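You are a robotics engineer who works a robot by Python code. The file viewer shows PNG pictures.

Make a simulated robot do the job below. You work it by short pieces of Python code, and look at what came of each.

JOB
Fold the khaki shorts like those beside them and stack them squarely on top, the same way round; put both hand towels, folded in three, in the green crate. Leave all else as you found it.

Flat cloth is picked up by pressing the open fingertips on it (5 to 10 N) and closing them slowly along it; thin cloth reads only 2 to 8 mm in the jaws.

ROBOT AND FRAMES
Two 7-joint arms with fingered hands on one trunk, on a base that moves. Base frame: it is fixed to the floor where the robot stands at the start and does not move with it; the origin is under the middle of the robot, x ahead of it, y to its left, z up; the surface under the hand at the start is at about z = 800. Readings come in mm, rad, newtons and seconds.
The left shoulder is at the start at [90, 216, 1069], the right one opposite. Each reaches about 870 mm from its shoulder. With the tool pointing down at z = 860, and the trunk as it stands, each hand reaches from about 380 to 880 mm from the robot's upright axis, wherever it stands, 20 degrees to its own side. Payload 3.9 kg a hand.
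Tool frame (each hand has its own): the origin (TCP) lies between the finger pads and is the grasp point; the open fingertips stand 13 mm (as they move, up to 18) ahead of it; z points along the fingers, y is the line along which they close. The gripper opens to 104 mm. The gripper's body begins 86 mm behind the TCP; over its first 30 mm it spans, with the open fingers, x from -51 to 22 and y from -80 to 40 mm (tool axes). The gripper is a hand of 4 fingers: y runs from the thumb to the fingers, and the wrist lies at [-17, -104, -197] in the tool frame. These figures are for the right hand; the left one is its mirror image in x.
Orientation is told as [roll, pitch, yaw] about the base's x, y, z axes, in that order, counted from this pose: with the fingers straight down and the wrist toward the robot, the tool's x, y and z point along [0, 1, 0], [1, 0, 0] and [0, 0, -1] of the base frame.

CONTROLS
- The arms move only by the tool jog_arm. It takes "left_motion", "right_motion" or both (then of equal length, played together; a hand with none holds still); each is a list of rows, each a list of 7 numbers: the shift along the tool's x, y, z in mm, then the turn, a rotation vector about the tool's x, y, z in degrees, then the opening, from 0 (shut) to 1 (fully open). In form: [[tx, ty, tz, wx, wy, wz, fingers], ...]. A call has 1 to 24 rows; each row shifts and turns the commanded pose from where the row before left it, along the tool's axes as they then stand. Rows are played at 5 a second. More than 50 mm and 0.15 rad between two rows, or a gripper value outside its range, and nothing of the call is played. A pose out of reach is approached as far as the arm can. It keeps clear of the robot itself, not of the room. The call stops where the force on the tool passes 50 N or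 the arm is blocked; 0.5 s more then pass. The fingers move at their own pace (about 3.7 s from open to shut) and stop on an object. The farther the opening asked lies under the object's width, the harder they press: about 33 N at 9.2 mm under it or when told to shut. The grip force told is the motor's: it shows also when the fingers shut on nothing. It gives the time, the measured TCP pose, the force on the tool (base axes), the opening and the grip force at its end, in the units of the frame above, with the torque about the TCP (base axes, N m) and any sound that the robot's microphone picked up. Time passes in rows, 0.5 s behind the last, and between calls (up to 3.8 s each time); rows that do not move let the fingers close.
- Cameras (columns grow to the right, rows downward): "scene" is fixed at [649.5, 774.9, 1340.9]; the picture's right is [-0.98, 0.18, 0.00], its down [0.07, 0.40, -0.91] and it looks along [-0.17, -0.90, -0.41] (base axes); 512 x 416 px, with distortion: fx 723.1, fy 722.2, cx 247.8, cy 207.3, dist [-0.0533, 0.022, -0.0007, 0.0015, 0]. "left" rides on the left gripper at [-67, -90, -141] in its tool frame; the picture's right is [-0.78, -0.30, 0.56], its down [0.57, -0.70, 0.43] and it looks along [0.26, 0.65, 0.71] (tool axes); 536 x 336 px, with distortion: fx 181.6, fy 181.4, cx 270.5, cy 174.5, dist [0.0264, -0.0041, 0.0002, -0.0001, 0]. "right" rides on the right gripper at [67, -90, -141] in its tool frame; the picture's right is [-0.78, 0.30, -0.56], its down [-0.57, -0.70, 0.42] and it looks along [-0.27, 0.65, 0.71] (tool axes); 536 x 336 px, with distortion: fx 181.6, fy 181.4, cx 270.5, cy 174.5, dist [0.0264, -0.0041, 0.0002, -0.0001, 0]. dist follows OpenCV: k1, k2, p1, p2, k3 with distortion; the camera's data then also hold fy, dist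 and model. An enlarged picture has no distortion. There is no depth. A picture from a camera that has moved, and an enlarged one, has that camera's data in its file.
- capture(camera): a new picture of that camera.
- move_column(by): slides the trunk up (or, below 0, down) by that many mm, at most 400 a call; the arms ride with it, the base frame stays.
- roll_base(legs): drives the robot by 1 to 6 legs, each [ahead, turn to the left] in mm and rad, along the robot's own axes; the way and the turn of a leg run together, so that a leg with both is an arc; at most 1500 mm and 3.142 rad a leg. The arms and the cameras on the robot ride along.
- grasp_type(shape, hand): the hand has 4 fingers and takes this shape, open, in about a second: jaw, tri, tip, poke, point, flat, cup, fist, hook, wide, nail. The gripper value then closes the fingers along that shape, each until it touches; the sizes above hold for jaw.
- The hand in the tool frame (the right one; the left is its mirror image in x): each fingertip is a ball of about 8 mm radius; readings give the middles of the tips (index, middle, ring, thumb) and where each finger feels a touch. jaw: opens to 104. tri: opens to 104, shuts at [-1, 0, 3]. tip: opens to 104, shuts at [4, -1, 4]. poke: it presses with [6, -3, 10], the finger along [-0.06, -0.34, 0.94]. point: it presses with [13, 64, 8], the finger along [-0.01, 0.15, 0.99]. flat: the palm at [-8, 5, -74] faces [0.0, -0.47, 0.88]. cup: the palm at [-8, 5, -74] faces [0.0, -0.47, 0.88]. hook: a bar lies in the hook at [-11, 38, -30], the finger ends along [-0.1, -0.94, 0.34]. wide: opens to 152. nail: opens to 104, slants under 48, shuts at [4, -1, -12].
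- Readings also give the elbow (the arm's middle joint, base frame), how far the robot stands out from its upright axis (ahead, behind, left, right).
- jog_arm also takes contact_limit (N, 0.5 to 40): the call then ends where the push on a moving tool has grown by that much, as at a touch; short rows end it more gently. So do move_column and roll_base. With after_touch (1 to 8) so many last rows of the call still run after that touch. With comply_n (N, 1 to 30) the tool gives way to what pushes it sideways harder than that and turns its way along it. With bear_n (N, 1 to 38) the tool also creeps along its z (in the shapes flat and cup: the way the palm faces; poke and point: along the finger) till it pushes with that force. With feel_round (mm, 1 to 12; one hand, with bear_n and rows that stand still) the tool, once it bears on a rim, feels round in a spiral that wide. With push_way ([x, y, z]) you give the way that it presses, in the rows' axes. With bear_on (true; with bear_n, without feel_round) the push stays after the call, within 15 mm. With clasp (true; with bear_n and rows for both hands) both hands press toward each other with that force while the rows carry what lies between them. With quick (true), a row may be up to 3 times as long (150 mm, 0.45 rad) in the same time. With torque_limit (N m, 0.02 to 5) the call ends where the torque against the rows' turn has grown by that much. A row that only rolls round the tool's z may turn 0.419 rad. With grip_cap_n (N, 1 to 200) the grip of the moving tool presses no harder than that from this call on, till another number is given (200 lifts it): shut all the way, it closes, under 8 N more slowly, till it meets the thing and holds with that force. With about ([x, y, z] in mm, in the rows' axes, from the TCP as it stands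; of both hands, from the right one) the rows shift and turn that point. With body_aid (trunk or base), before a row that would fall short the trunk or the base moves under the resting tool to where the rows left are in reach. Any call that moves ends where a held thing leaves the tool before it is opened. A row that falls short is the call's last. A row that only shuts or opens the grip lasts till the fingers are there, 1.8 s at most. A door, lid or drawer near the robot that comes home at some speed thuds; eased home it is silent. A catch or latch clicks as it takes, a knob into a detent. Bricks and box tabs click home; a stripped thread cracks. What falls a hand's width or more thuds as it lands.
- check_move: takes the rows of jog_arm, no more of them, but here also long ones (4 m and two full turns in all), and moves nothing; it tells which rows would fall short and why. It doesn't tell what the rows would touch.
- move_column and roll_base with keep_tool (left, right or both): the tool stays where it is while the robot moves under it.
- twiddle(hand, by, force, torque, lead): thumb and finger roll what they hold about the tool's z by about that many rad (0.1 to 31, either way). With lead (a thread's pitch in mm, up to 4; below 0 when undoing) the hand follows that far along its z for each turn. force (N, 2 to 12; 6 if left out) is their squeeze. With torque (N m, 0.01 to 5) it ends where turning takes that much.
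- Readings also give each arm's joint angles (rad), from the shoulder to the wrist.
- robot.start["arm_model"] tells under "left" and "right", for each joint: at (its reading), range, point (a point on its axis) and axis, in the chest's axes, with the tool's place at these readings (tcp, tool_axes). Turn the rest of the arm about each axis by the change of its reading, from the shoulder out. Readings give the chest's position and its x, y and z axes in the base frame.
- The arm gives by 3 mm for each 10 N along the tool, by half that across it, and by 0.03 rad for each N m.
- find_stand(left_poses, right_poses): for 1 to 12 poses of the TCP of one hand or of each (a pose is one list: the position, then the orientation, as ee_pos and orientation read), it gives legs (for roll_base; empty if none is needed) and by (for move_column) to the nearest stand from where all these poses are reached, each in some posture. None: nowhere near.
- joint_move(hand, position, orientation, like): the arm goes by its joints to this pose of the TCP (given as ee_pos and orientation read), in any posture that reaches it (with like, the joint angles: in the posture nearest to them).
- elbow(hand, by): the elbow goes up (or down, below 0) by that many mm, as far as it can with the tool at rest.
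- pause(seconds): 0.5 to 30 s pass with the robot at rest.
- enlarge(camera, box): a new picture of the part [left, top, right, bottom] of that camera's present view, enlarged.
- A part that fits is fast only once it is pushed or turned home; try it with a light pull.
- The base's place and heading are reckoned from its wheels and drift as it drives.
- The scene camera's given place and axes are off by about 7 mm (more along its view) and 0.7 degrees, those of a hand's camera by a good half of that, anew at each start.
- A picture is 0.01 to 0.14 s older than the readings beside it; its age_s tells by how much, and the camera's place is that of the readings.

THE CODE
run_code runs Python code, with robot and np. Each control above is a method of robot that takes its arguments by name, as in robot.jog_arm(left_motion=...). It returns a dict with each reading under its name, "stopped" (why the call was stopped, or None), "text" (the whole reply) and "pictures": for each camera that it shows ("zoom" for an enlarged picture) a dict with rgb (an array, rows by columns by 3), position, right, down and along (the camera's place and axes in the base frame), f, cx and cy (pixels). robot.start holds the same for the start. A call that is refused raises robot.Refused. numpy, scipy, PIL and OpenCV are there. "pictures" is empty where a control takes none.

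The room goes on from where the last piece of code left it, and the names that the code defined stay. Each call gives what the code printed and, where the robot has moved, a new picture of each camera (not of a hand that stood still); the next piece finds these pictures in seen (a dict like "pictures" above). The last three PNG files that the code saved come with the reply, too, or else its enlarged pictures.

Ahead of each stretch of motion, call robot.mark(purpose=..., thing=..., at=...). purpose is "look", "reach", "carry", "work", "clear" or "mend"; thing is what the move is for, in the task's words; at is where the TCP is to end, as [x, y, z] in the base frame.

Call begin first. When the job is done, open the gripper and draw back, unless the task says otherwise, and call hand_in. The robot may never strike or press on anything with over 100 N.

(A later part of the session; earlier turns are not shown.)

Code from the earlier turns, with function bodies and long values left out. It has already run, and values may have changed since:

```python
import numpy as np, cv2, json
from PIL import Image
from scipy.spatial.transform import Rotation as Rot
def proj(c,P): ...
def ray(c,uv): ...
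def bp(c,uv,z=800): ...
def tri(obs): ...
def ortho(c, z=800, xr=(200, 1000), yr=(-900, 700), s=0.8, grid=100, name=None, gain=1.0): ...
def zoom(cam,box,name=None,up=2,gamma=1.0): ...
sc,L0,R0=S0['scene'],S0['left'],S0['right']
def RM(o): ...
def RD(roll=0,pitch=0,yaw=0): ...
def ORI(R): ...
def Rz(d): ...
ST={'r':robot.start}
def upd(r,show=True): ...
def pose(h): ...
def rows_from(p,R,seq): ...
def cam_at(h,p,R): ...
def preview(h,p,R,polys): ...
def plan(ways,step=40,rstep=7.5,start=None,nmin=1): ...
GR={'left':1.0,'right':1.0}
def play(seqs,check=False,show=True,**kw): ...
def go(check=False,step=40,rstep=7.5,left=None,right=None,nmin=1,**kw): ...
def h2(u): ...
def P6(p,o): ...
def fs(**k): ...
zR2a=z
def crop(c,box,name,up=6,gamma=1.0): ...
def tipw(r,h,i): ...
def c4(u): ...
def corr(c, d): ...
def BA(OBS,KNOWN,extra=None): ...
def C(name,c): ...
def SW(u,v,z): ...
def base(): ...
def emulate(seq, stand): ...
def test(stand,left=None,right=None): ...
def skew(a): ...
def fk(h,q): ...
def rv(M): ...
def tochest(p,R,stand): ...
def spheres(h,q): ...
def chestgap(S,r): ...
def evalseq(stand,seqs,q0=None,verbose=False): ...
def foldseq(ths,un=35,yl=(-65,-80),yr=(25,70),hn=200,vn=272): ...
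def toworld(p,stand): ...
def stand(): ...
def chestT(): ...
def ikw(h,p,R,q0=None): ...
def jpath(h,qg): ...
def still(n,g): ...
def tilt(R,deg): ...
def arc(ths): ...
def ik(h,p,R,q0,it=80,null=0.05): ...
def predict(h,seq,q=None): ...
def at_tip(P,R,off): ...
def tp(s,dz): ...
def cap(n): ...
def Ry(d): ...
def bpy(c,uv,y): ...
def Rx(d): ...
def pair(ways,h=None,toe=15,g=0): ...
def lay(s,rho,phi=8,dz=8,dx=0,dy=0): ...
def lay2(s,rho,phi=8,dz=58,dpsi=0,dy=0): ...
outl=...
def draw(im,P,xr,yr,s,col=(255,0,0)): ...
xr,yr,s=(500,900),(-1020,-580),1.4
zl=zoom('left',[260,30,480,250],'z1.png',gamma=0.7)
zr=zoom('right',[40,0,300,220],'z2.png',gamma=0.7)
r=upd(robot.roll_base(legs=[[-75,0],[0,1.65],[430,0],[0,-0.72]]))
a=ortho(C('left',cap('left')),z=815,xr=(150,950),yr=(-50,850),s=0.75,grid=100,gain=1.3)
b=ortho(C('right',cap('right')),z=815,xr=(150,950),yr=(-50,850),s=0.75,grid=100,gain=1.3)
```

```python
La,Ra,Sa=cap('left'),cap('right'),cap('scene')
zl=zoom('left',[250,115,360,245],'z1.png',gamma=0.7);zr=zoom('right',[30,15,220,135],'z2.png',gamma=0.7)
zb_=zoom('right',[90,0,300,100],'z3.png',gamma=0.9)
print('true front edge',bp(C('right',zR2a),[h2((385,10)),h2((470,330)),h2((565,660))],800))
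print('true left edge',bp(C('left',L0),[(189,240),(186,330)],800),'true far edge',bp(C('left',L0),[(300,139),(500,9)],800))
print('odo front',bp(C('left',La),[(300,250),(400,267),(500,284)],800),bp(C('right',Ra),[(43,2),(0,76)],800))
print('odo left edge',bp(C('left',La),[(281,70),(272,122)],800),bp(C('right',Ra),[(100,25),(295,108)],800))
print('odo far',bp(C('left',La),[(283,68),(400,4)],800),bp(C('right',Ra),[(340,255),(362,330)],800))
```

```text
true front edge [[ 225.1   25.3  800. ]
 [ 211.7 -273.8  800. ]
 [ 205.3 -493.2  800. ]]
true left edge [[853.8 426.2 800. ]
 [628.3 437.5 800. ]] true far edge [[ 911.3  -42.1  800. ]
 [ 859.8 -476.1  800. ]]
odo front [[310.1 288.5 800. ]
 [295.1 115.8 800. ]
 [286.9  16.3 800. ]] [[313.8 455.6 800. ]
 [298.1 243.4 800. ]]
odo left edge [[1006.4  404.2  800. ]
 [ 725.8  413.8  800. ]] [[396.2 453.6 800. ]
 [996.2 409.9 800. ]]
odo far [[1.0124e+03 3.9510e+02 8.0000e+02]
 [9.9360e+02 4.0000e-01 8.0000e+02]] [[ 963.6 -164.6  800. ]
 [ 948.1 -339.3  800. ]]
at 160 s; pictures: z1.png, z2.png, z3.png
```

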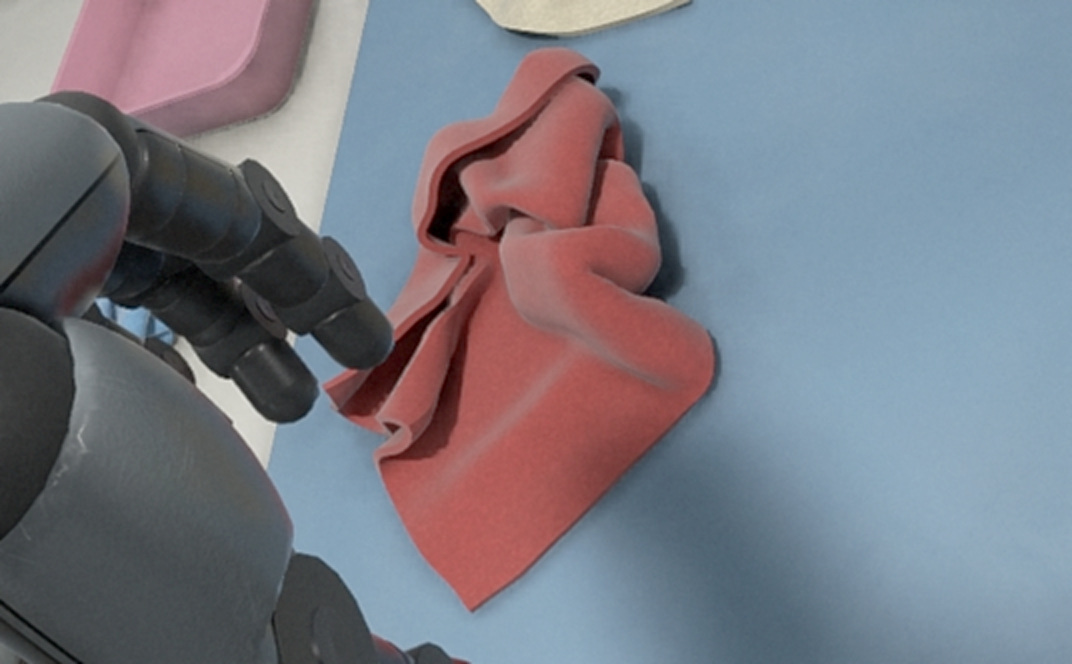

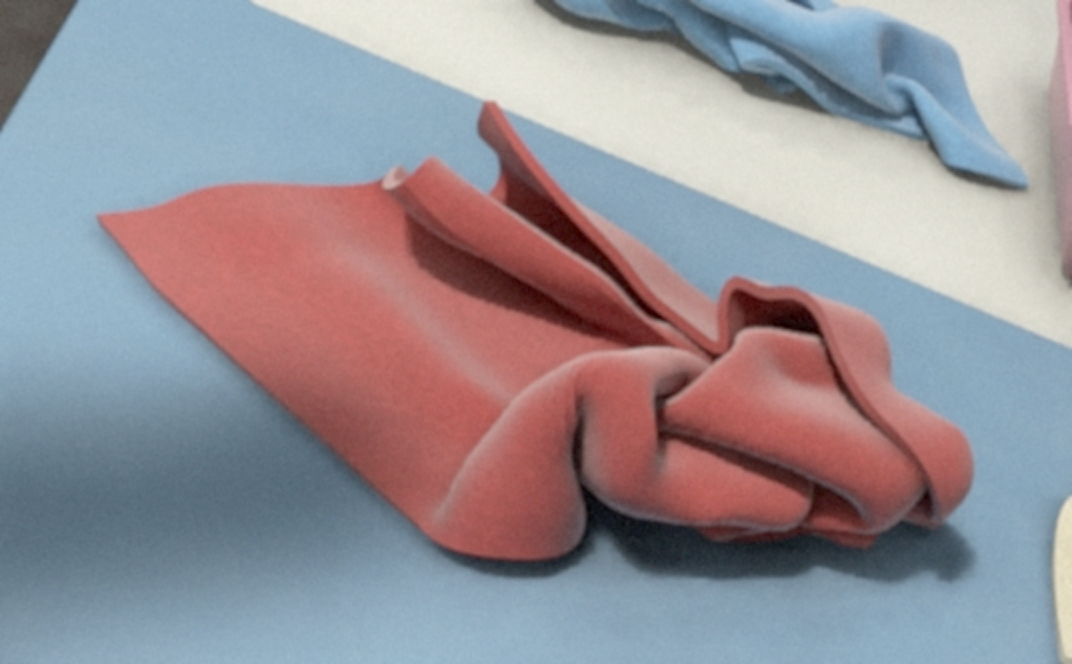

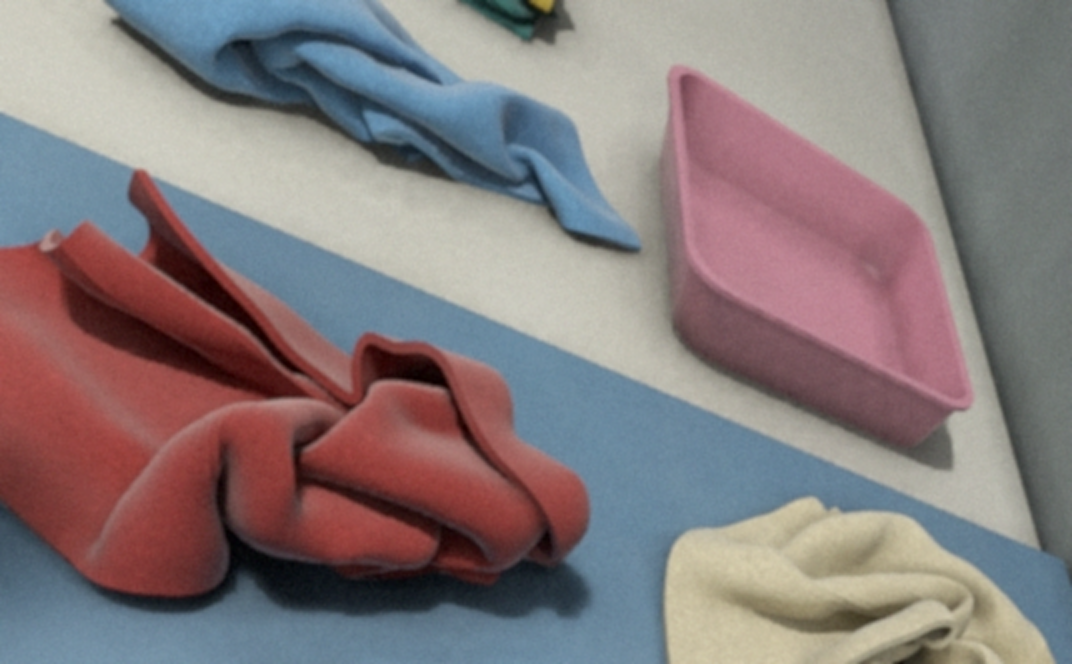

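```python
cl,cr=C('left',zl),C('right',zr)
def T2(n,ul,ur,cl_=None,cr_=None):
    P,e=tri([(cl_ or cl,h2(ul)),(cr_ or cr,h2(ur))]);print(n,P,e);return P
c1=T2('corner1',(473,611),(98,215));c2=T2('corner2',(324,386),(490,102))
T2('edge dip',(465,256),(715,350));T2('edge loop',(383,425),(385,185));T2('ridge far',(445,155),(738,283))
def epi(ca,ua,cb,name,zs=range(800,900,10)):
    im=cv2.resize((255*(cb['rgb']/255.)**.7).astype(np.uint8),None,fx=2,fy=2,interpolation=cv2.INTER_CUBIC)
    for u in ua:
        for z_ in zs:
            q=proj(cb,bp(ca,[h2(u)],z_))[0]*2
            cv2.circle(im,(int(q[0]),int(q[1])),2,(255,255,0),-1);cv2.putText(im,str(z_-800),(int(q[0])+3,int(q[1])),0,.35,(0,255,255),1)
    Image.fromarray(im).save(name)
epi(cr,[(497,190),(560,188),(430,158)],cl,'e1.png')
```

```text
corner1 [338.1 297.7 820.1] [0.2 0.2]
corner2 [431.9 359.4 863.7] [0.1 0.1]
edge dip [505.  304.2 834.1] [1.1 1.1]
edge loop [408.9 326.  849.8] [7. 7.]
ridge far [508.  273.  899.9] [7.5 7.5]
at 160 s; pictures: e1.png
```

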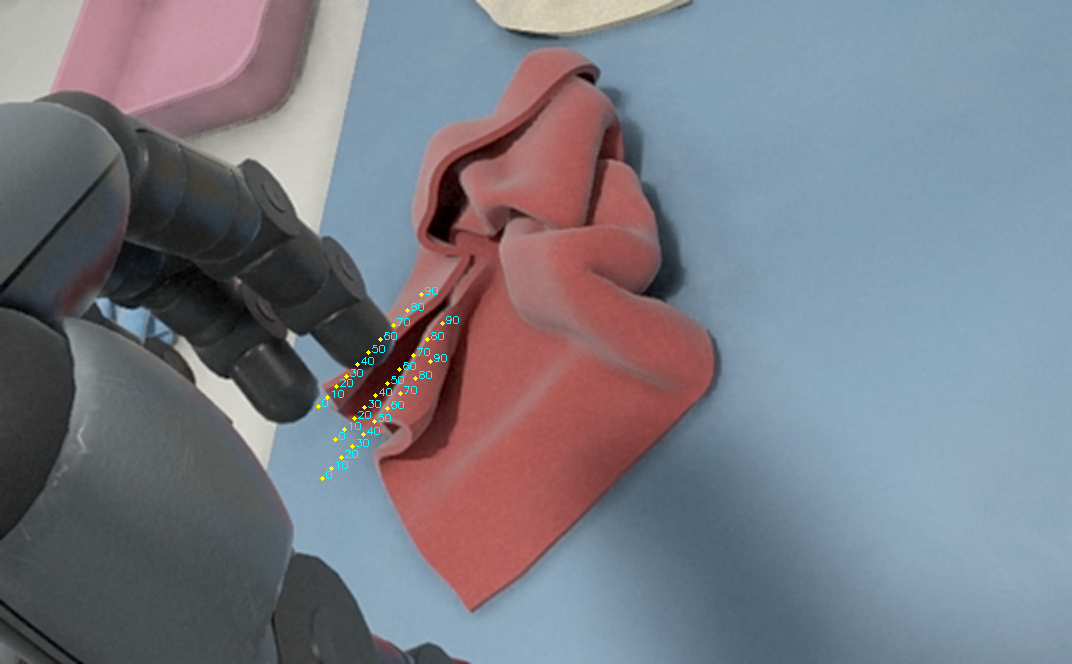

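```python
robot.mark(purpose='reach',thing='corner of the red hand towel',at=[360,300,880])
r=upd(robot.roll_base(legs=[[100,0.26]]))
Lw=[((330,310,960),RD(0,0,95),.5),((358,300,885),RD(0,0,130),.45)]
Rw=[((590,150,1030),RD(0,0,62),.5),((610,170,1020),RD(0,0,58),.4)]
r=go(left=Lw+[((360,300,815),RD(0,0,130),.45)],right=Rw+[Rw[-1]],check=True)
if 'short' not in r['text']:
    r=go(left=Lw,right=Rw,step=30)
    zl=zoom('left',[230,100,460,330],'z1.png',gamma=0.7);zr=zoom('right',[0,60,260,260],'z2.png',gamma=0.7)
    ortho(C('left',cap('left')),z=806,xr=(280,560),yr=(150,450),s=2.6,grid=20,gain=1.3,name='o1.png')
```

```text
t 161.4 stopped: None
  left [244.9, 327.1, 1039.7] [-0.1, 0.2, 43.4] F [0.2, 0.4, -0.4] w 63.2 gf 0.1
  right [558.6, 141.1, 1040.2] [0.0, 0.1, 68.2] F [0.0, 0.1, -0.2] w 61.6 gf 0.1
14 rows; every row is in reach
left fingertips at the last pose, as now bent (base frame): [[344.0, 336.0, 811.0], [327.0, 322.0, 811.0], [310.0, 309.0, 815.0], [386.0, 270.0, 812.0]]
right fingertips at the last pose, as now bent (base frame): [[622.0, 209.0, 1016.0], [639.0, 197.0, 1016.0], [658.0, 186.0, 1020.0], [589.0, 137.0, 1017.0]]
t 164.6 stopped: None
  left [357.9, 301.0, 885.0] [-0.1, -0.4, 130.2] F [-0.1, 0.3, -0.1] w 46.4 gf 0.0
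  right [609.4, 170.9, 1019.8] [0.2, 0.1, 58.1] F [-0.4, -0.2, 0.1] w 42.1 gf 0.2
at 165 s; pictures: scene, right, left, z1.png, z2.png, o1.png
```

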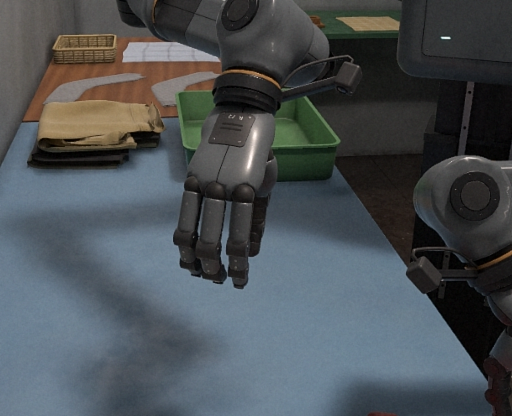

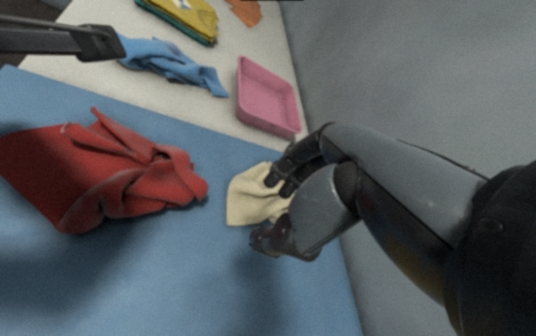

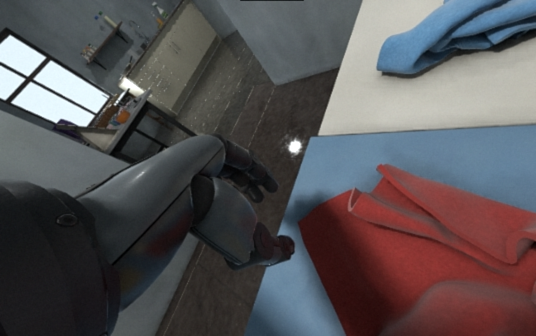

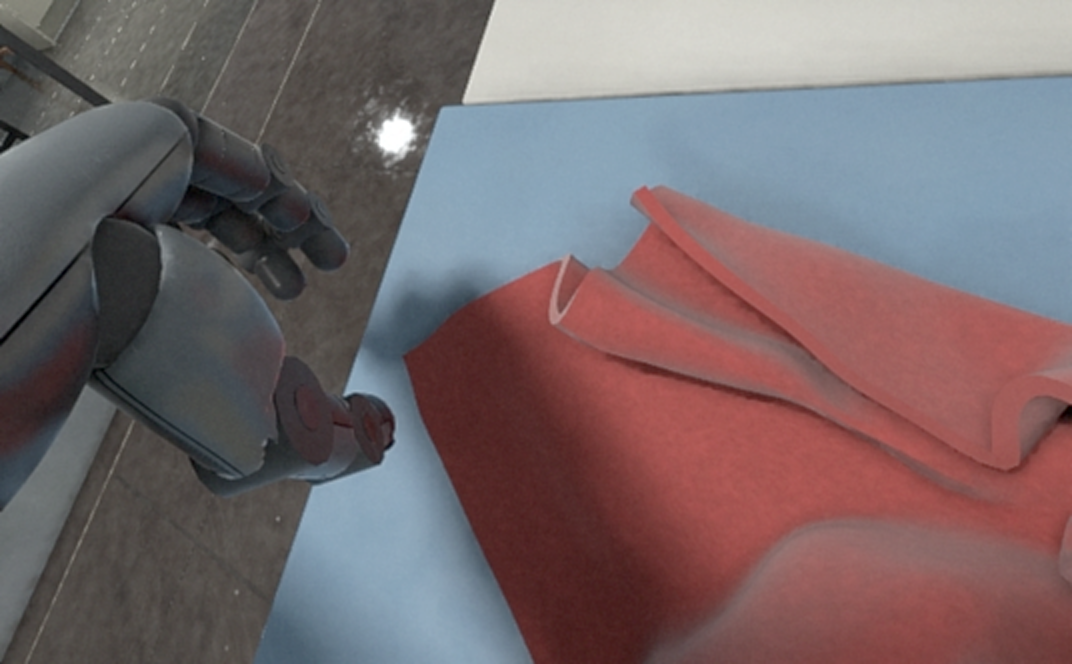

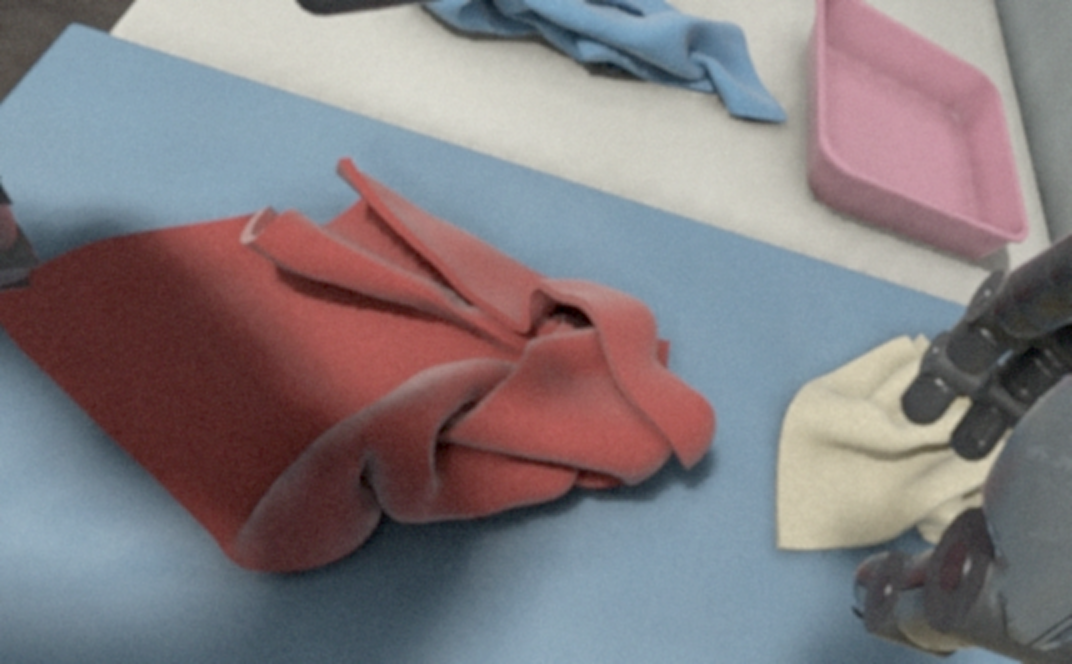

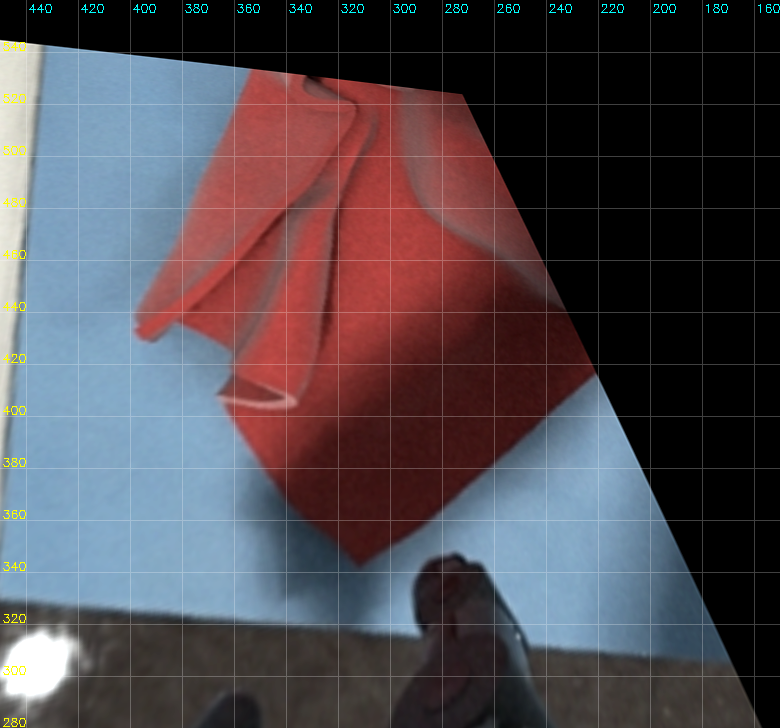

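```python
def pinch(hands,g0,shift=-2.6,bear=6,pre=4,dz=0.2):
    n=int(round(g0/.05));gs=np.linspace(g0,0,n+1)[1:]
    kw={}
    for h in hands:
        sh=shift[h] if isinstance(shift,dict) else shift
        kw[h+'_motion']=still(pre,g0)+[[0,sh,dz,0,0,0,float(g)] for g in gs]+still(3,0)
    r=upd(robot.jog_arm(**kw,bear_n=bear))
    for h in hands:GR[h]=0;print(h,r[h+'_fingertips'],r.get(h+'_touch'))
    return r
Rg=tilt(RD(0,0,133),2)
robot.mark(purpose='reach',thing='corner of the red hand towel',at=[366,320,814])
r=go(left=[((365,318,850),Rg,.35),((366,320,822),Rg,.35)],step=10)
r=upd(robot.jog_arm(left_motion=still(5,.35),bear_n=6));print(r.get('left_touch'))
zoom('left',[230,130,400,300],'z1.png',gamma=0.6);
```

```text
t 166.6 stopped: None
  left [366.9, 318.9, 822.0] [0.2, 2.4, 132.7] F [0.1, 0.4, -0.4] w 37.8 gf 0.0
  right [609.4, 170.8, 1019.8] [0.2, 0.1, 58.1] F [-0.1, 0.3, 0.2] w 42.1 gf 0.1
t 168.0 stopped: None
  left [367.3, 318.4, 811.4] [0.1, 2.4, 132.7] F [-0.4, -0.3, 4.7] w 37.8 gf 0.0
  right [609.4, 170.0, 1020.2] [0.2, 0.1, 58.1] F [-0.1, 0.1, 0.1] w 42.1 gf 0.0
[[-13.9, 27.5, 13.0], [11.9, 24.5, 13.7], None, None]
at 168 s; pictures: scene, left, z1.png
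```

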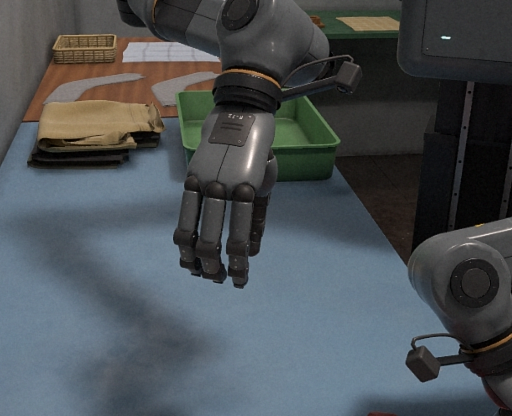

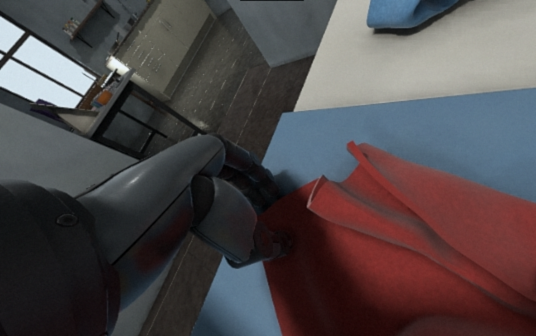

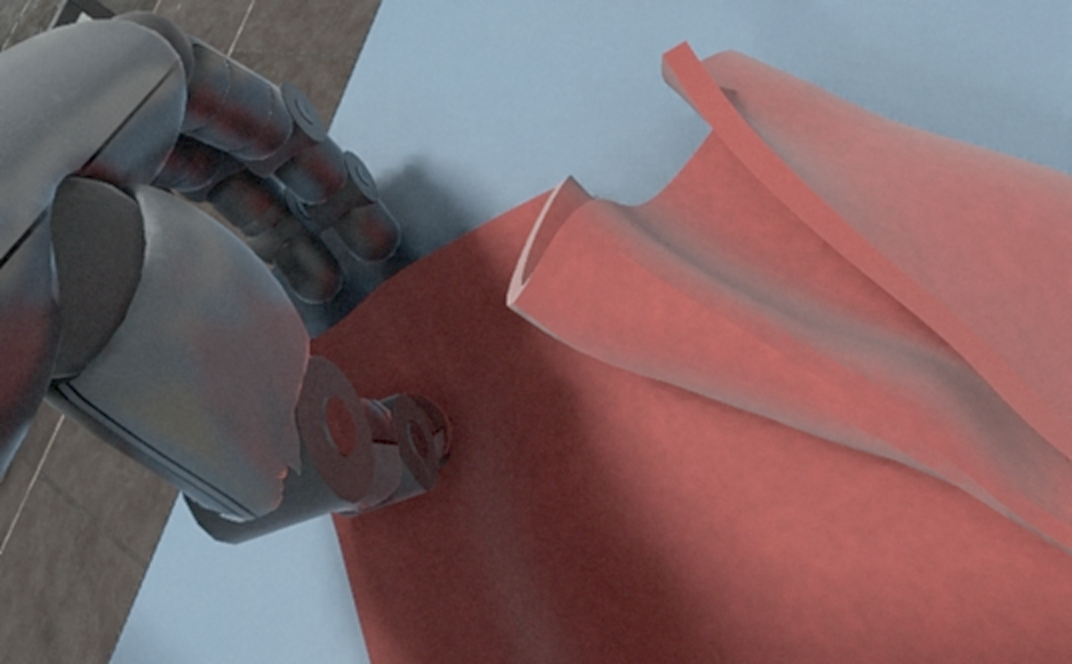

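```python
robot.mark(purpose='work',thing='pinch a corner of the red hand towel',at=[378,306,812])
r=pinch(['left'],.35,shift=-2.4,pre=0)
zl=zoom('left',[230,110,430,280],'z1.png',gamma=0.6);zr=zoom('right',[30,80,190,200],'z2.png',gamma=0.7)
```

```text
t 170.3 stopped: None
  left [378.4, 307.4, 810.6] [-0.1, 1.9, 132.7] F [-0.8, 1.7, 5.9] w 9.8 gf 32.8
  right [609.9, 170.3, 1020.5] [0.2, 0.1, 58.0] F [-0.3, -0.1, 0.0] w 42.1 gf 0.0
left [[-7.7, 12.9, 4.0], [11.1, 14.2, 3.7], [30.7, 8.3, 1.0], [-1.0, -3.2, -1.0]] [[-12.3, 14.1, 11.8], None, None, None]
at 170 s; pictures: scene, left, z1.png, z2.png
```

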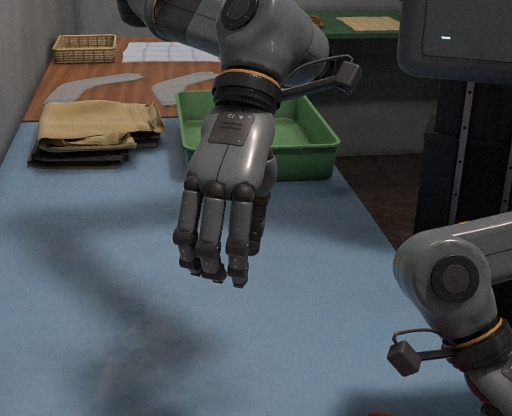

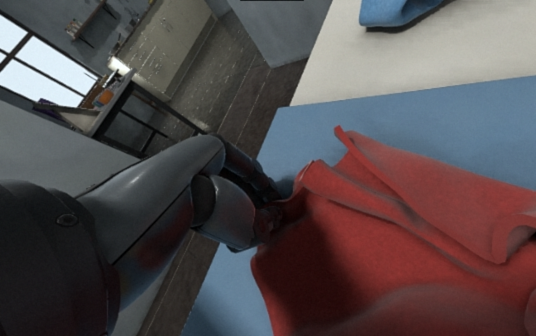

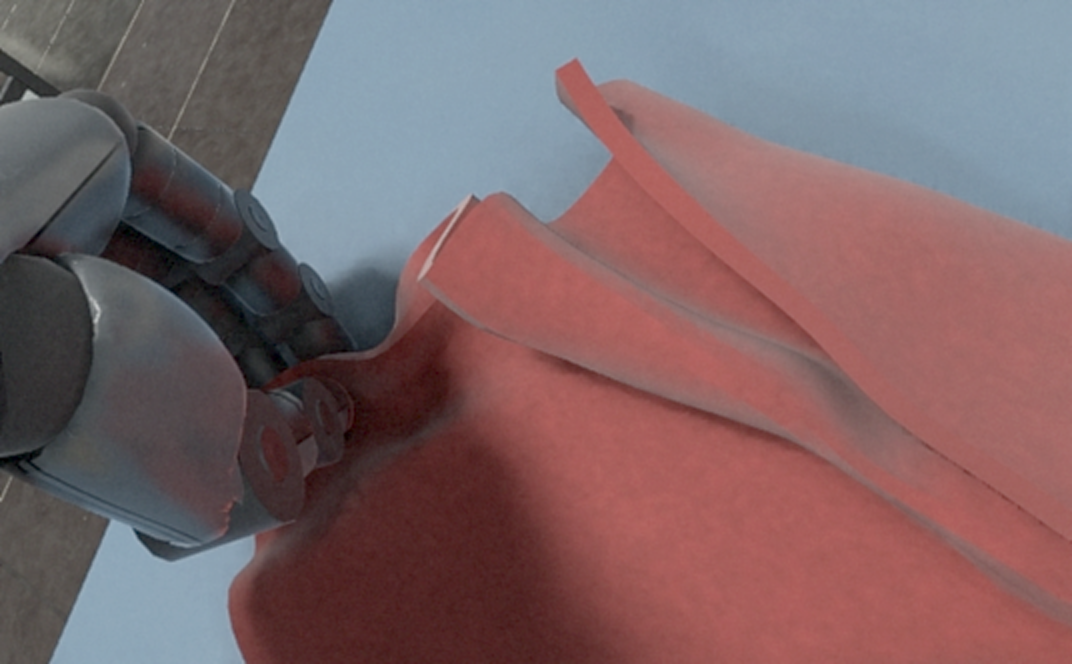

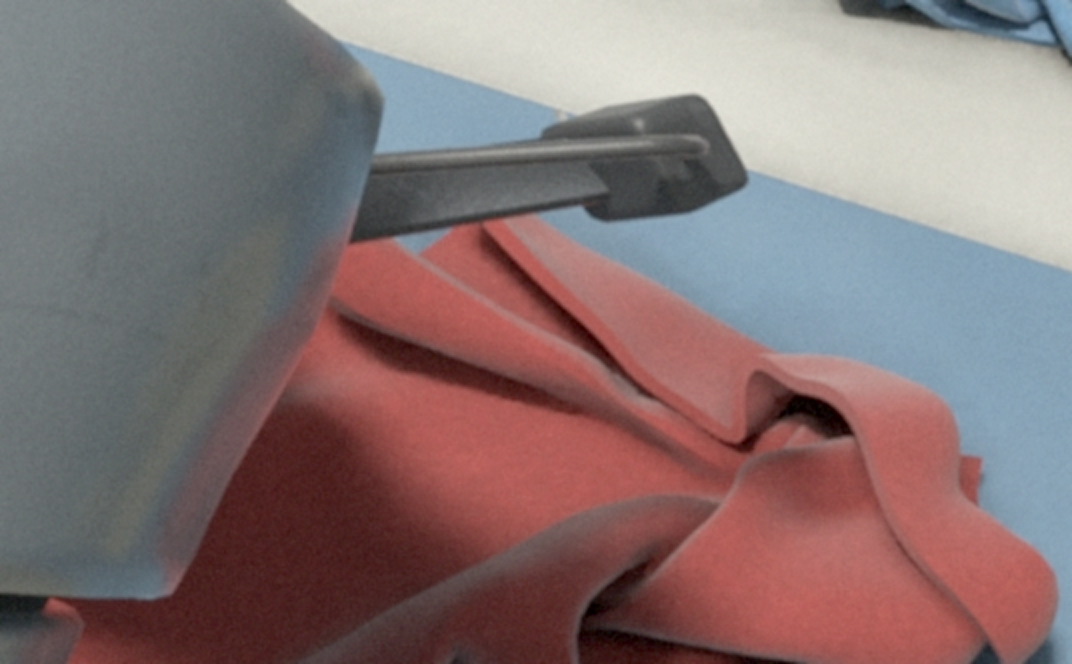

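```python
Lw=[((370,298,835),RD(0,0,120),0),((335,265,865),RD(0,0,80),0),((318,250,870),RD(0,0,55),0)]
Rw=[((600,185,1015),RD(0,0,58),.35),((520,300,980),RD(0,0,55),.35),((450,352,915),RD(0,0,53),.35)]
r=go(left=Lw+[Lw[-1]],right=Rw+[((447,352,845),RD(0,0,53),.35)],check=True)
if 'short' not in r['text']:
    robot.mark(purpose='reach',thing='second corner of the red hand towel',at=[450,352,915])
    r=go(left=Lw,right=Rw,step=25,rstep=6)
    zl=zoom('left',[260,30,536,230],'z1.png',gamma=0.6);zr=zoom('right',[130,150,330,330],'z2.png',gamma=0.6)
```

```text
13 rows; every row is in reach
left fingertips at the last pose, as now bent (base frame): [[332.0, 255.0, 863.0], [317.0, 267.0, 863.0], [298.0, 273.0, 866.0], [317.0, 246.0, 868.0]]
right fingertips at the last pose, as now bent (base frame): [[458.0, 381.0, 840.0], [474.0, 369.0, 840.0], [491.0, 356.0, 844.0], [430.0, 328.0, 841.0]]
t 173.7 stopped: None
  left [318.5, 249.4, 866.9] [-0.5, 0.1, 55.0] F [0.5, 0.7, -0.3] w 5.1 gf 33.0
  right [450.3, 352.1, 914.0] [-0.1, -0.4, 53.1] F [-0.5, 0.0, 0.0] w 37.1 gf 0.0
at 174 s; pictures: scene, right, left, z1.png, z2.png
```

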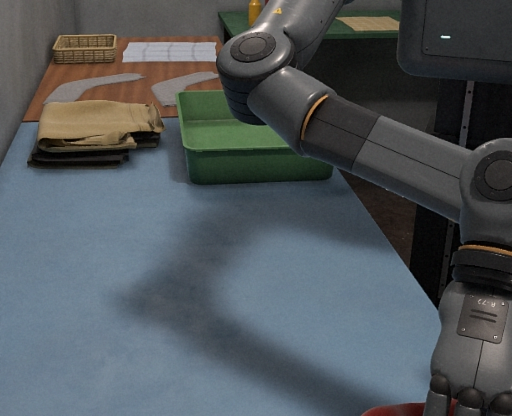

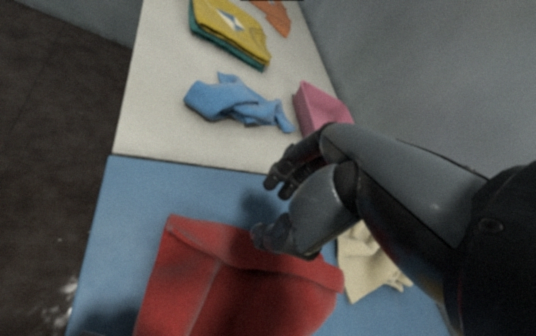

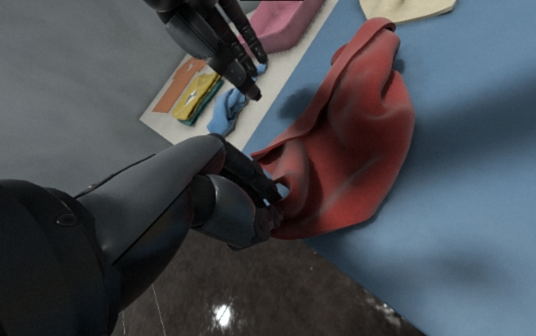

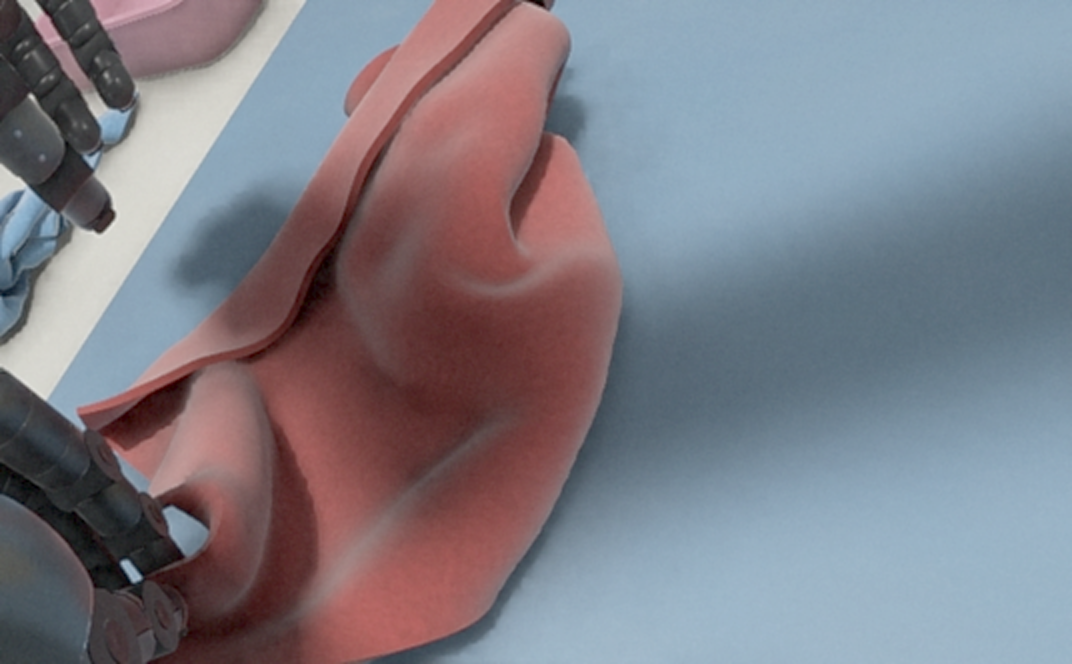

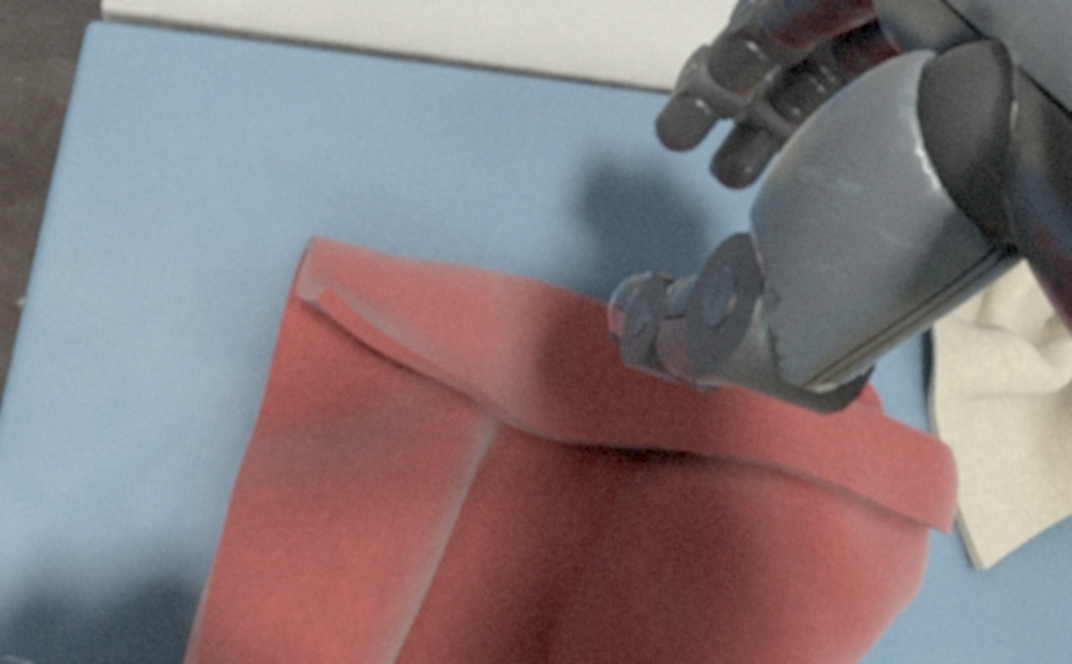

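```python
cl,cr=C('left',zl),C('right',zr)
c2=T2('tip',(80,412),(303,295))
T2('edge mid',(235,362),(490,415))
epi(cr,[(313,238),(275,350),(420,262)],cl,'e1.png')
zl2=zoom('left',[220,130,340,250],'z1.png',gamma=0.6)
ortho(C('right',cap('right')),z=835,xr=(280,620),yr=(130,450),s=2.4,grid=20,gain=1.3,name='o1.png');
```

```text
tip [376.7 354.4 844.2] [4.2 4.2]
edge mid [432.1 313.9 812.6] [2.4 2.4]
at 174 s; pictures: e1.png, z1.png, o1.png
```

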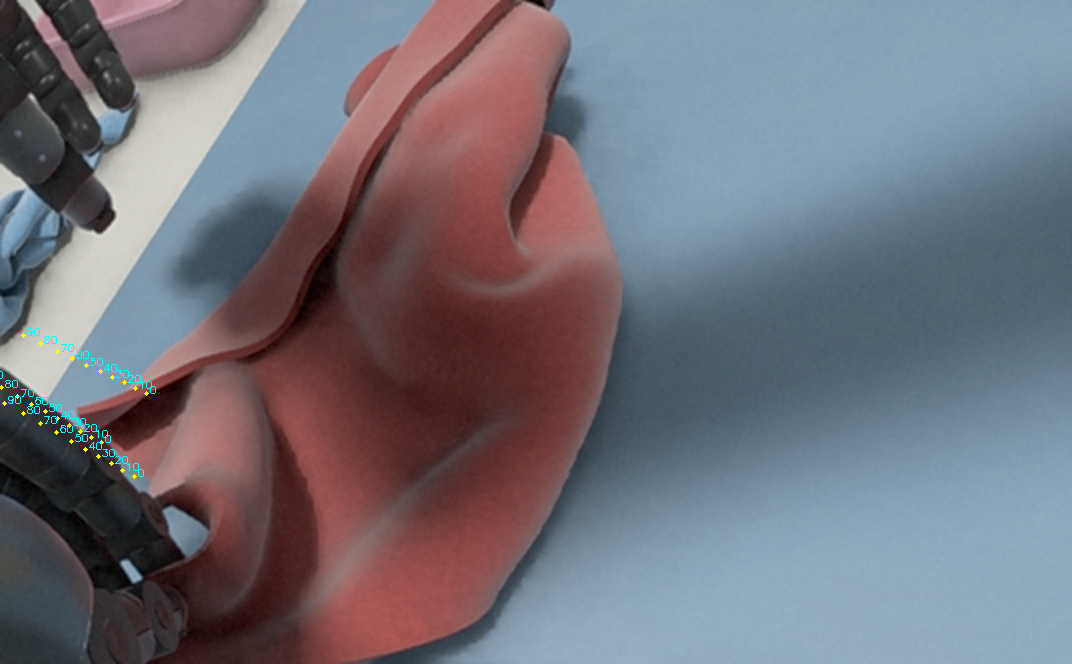

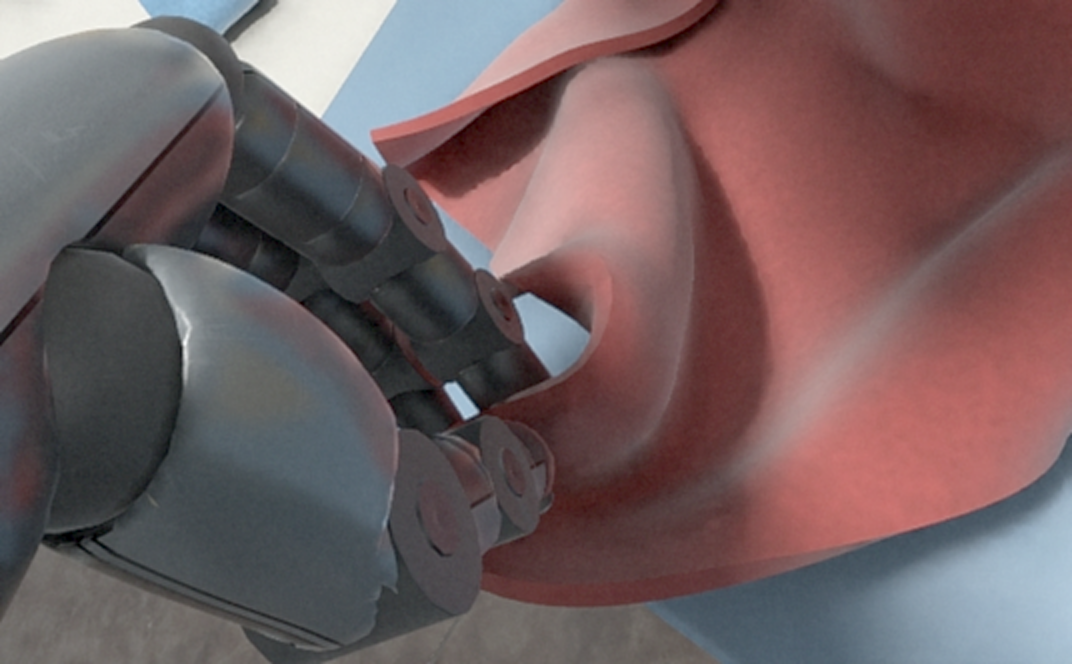

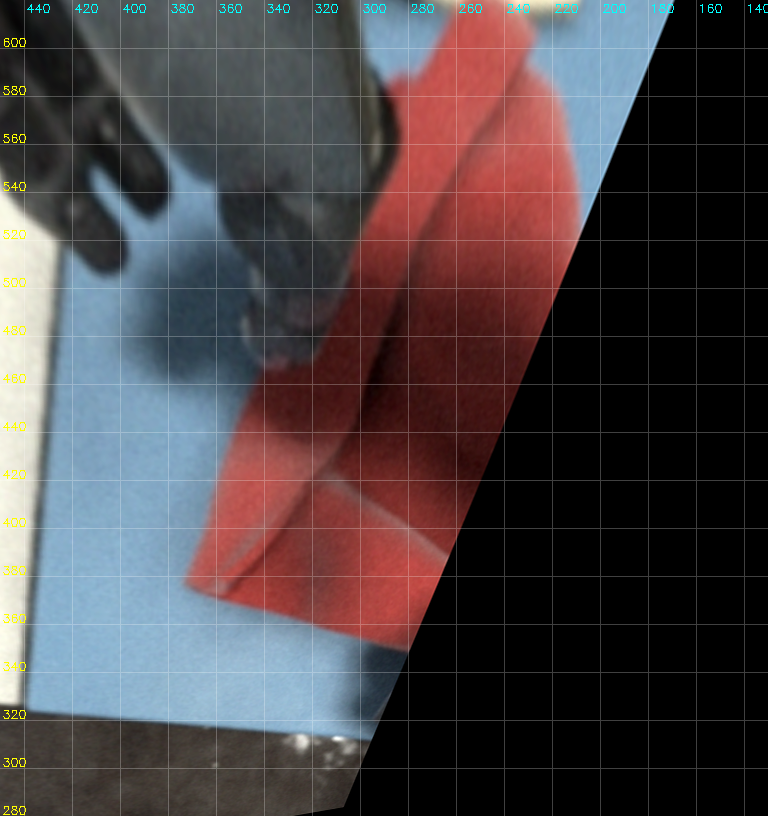

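```python
def rollt(R,deg): return R@Rot.from_euler('y',deg,degrees=True).as_matrix()
pl,Rl=pose('left')
for tl,ro,yr in [(-35,0,65),(-35,20,65),(-35,-20,65),(-20,-30,65),(-45,0,65)]:
    RL=rollt(tilt(RD(0,0,55),tl),ro)
    Lw=[(pl+[-5,-8,0],RL,0)]*2;Rw=[((392,352,890),RD(0,0,yr),.37),((391,354,827),RD(0,0,yr),.37)]
    t=robot.check_move(left_motion=rows_from(pl,Rl,Lw),right_motion=rows_from(*pose('right'),Rw))['text']
    print(tl,ro,yr,np.round(pl+RL@np.array([17,-104,-197])),t.split('left fingertips')[0])
    c_,A_=chestT();S={}
    for h,w in(('left',Lw[-1]),('right',Rw[-1])):
        q,e=ikw(h,w[0],w[1]);S[h]=spheres(h,q)
    print('   gap',round((np.linalg.norm(S['left'][0][:,None]-S['right'][0][None],axis=2)-S['left'][1][:,None]-S['right'][1][None]).min()))
```

```text
-35 0 65 [191.  97. 969.] every row is in reach

   gap 28
-35 20 65 [249.  60. 964.] every row is in reach

   gap 33
-35 -20 65 [142. 143. 954.] every row is in reach

   gap 21
-20 -30 65 [138. 189. 984.] every row is in reach

   gap 5
-45 0 65 [182.  85. 933.] every row is in reach

   gap 40
at 174 s; pictures: scene
```

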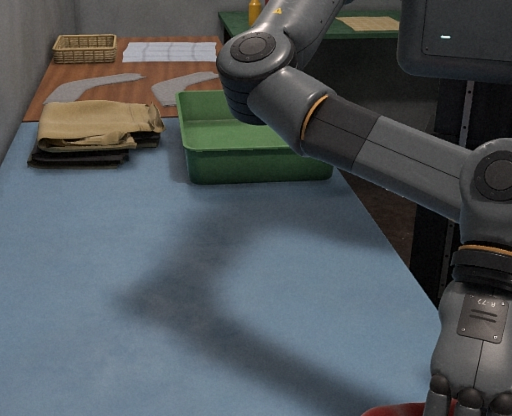

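```python
import inspect
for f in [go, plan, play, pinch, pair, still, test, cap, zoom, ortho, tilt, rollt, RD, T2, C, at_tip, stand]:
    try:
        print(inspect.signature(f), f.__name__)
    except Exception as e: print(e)
print(pose('left')[0], pose('right')[0], GR)
print({k:v for k,v in ST['r'].items() if k not in ('pictures','text')})
from PIL import Image
for n in ['scene','left','right']:
    c=cap(n)
    Image.fromarray(np.asarray(c['rgb']).astype(np.uint8)).resize((c['rgb'].shape[1]*2,c['rgb'].shape[0]*2),Image.LANCZOS).save(f'{n}_now.png')
```

```text
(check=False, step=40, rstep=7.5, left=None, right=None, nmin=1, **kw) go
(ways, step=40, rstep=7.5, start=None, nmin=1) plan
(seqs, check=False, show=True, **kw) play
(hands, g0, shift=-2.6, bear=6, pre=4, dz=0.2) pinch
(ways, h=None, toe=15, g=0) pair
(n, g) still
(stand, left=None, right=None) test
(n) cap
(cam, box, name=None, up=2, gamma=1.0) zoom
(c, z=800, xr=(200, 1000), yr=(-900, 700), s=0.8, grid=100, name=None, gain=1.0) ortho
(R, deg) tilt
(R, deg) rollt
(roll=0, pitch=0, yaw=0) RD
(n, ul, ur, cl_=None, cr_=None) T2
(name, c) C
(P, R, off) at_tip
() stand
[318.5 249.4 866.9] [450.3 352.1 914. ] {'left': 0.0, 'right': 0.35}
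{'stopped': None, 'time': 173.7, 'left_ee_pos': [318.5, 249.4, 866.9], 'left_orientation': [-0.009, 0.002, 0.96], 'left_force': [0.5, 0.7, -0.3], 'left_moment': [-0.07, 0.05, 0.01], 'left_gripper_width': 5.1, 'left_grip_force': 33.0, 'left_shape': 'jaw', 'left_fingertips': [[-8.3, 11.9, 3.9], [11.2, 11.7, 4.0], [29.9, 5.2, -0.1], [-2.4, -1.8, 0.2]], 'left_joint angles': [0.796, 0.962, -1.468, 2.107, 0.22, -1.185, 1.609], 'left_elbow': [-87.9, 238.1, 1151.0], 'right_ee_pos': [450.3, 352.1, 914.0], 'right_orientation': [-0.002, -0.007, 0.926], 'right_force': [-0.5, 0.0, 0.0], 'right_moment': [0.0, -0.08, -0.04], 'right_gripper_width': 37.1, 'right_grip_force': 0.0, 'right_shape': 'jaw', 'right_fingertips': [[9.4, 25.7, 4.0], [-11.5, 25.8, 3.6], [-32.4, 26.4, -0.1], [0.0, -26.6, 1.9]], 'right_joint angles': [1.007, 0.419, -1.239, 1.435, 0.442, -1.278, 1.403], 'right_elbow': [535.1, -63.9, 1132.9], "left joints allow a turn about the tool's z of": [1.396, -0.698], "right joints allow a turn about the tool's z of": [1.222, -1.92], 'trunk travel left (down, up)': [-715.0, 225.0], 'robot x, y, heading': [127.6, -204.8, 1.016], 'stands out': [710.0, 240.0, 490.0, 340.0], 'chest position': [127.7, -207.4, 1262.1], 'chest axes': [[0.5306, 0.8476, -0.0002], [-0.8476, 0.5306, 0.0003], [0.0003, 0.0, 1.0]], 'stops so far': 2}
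at 174 s; pictures: scene_now.png, left_now.png, right_now.png
```

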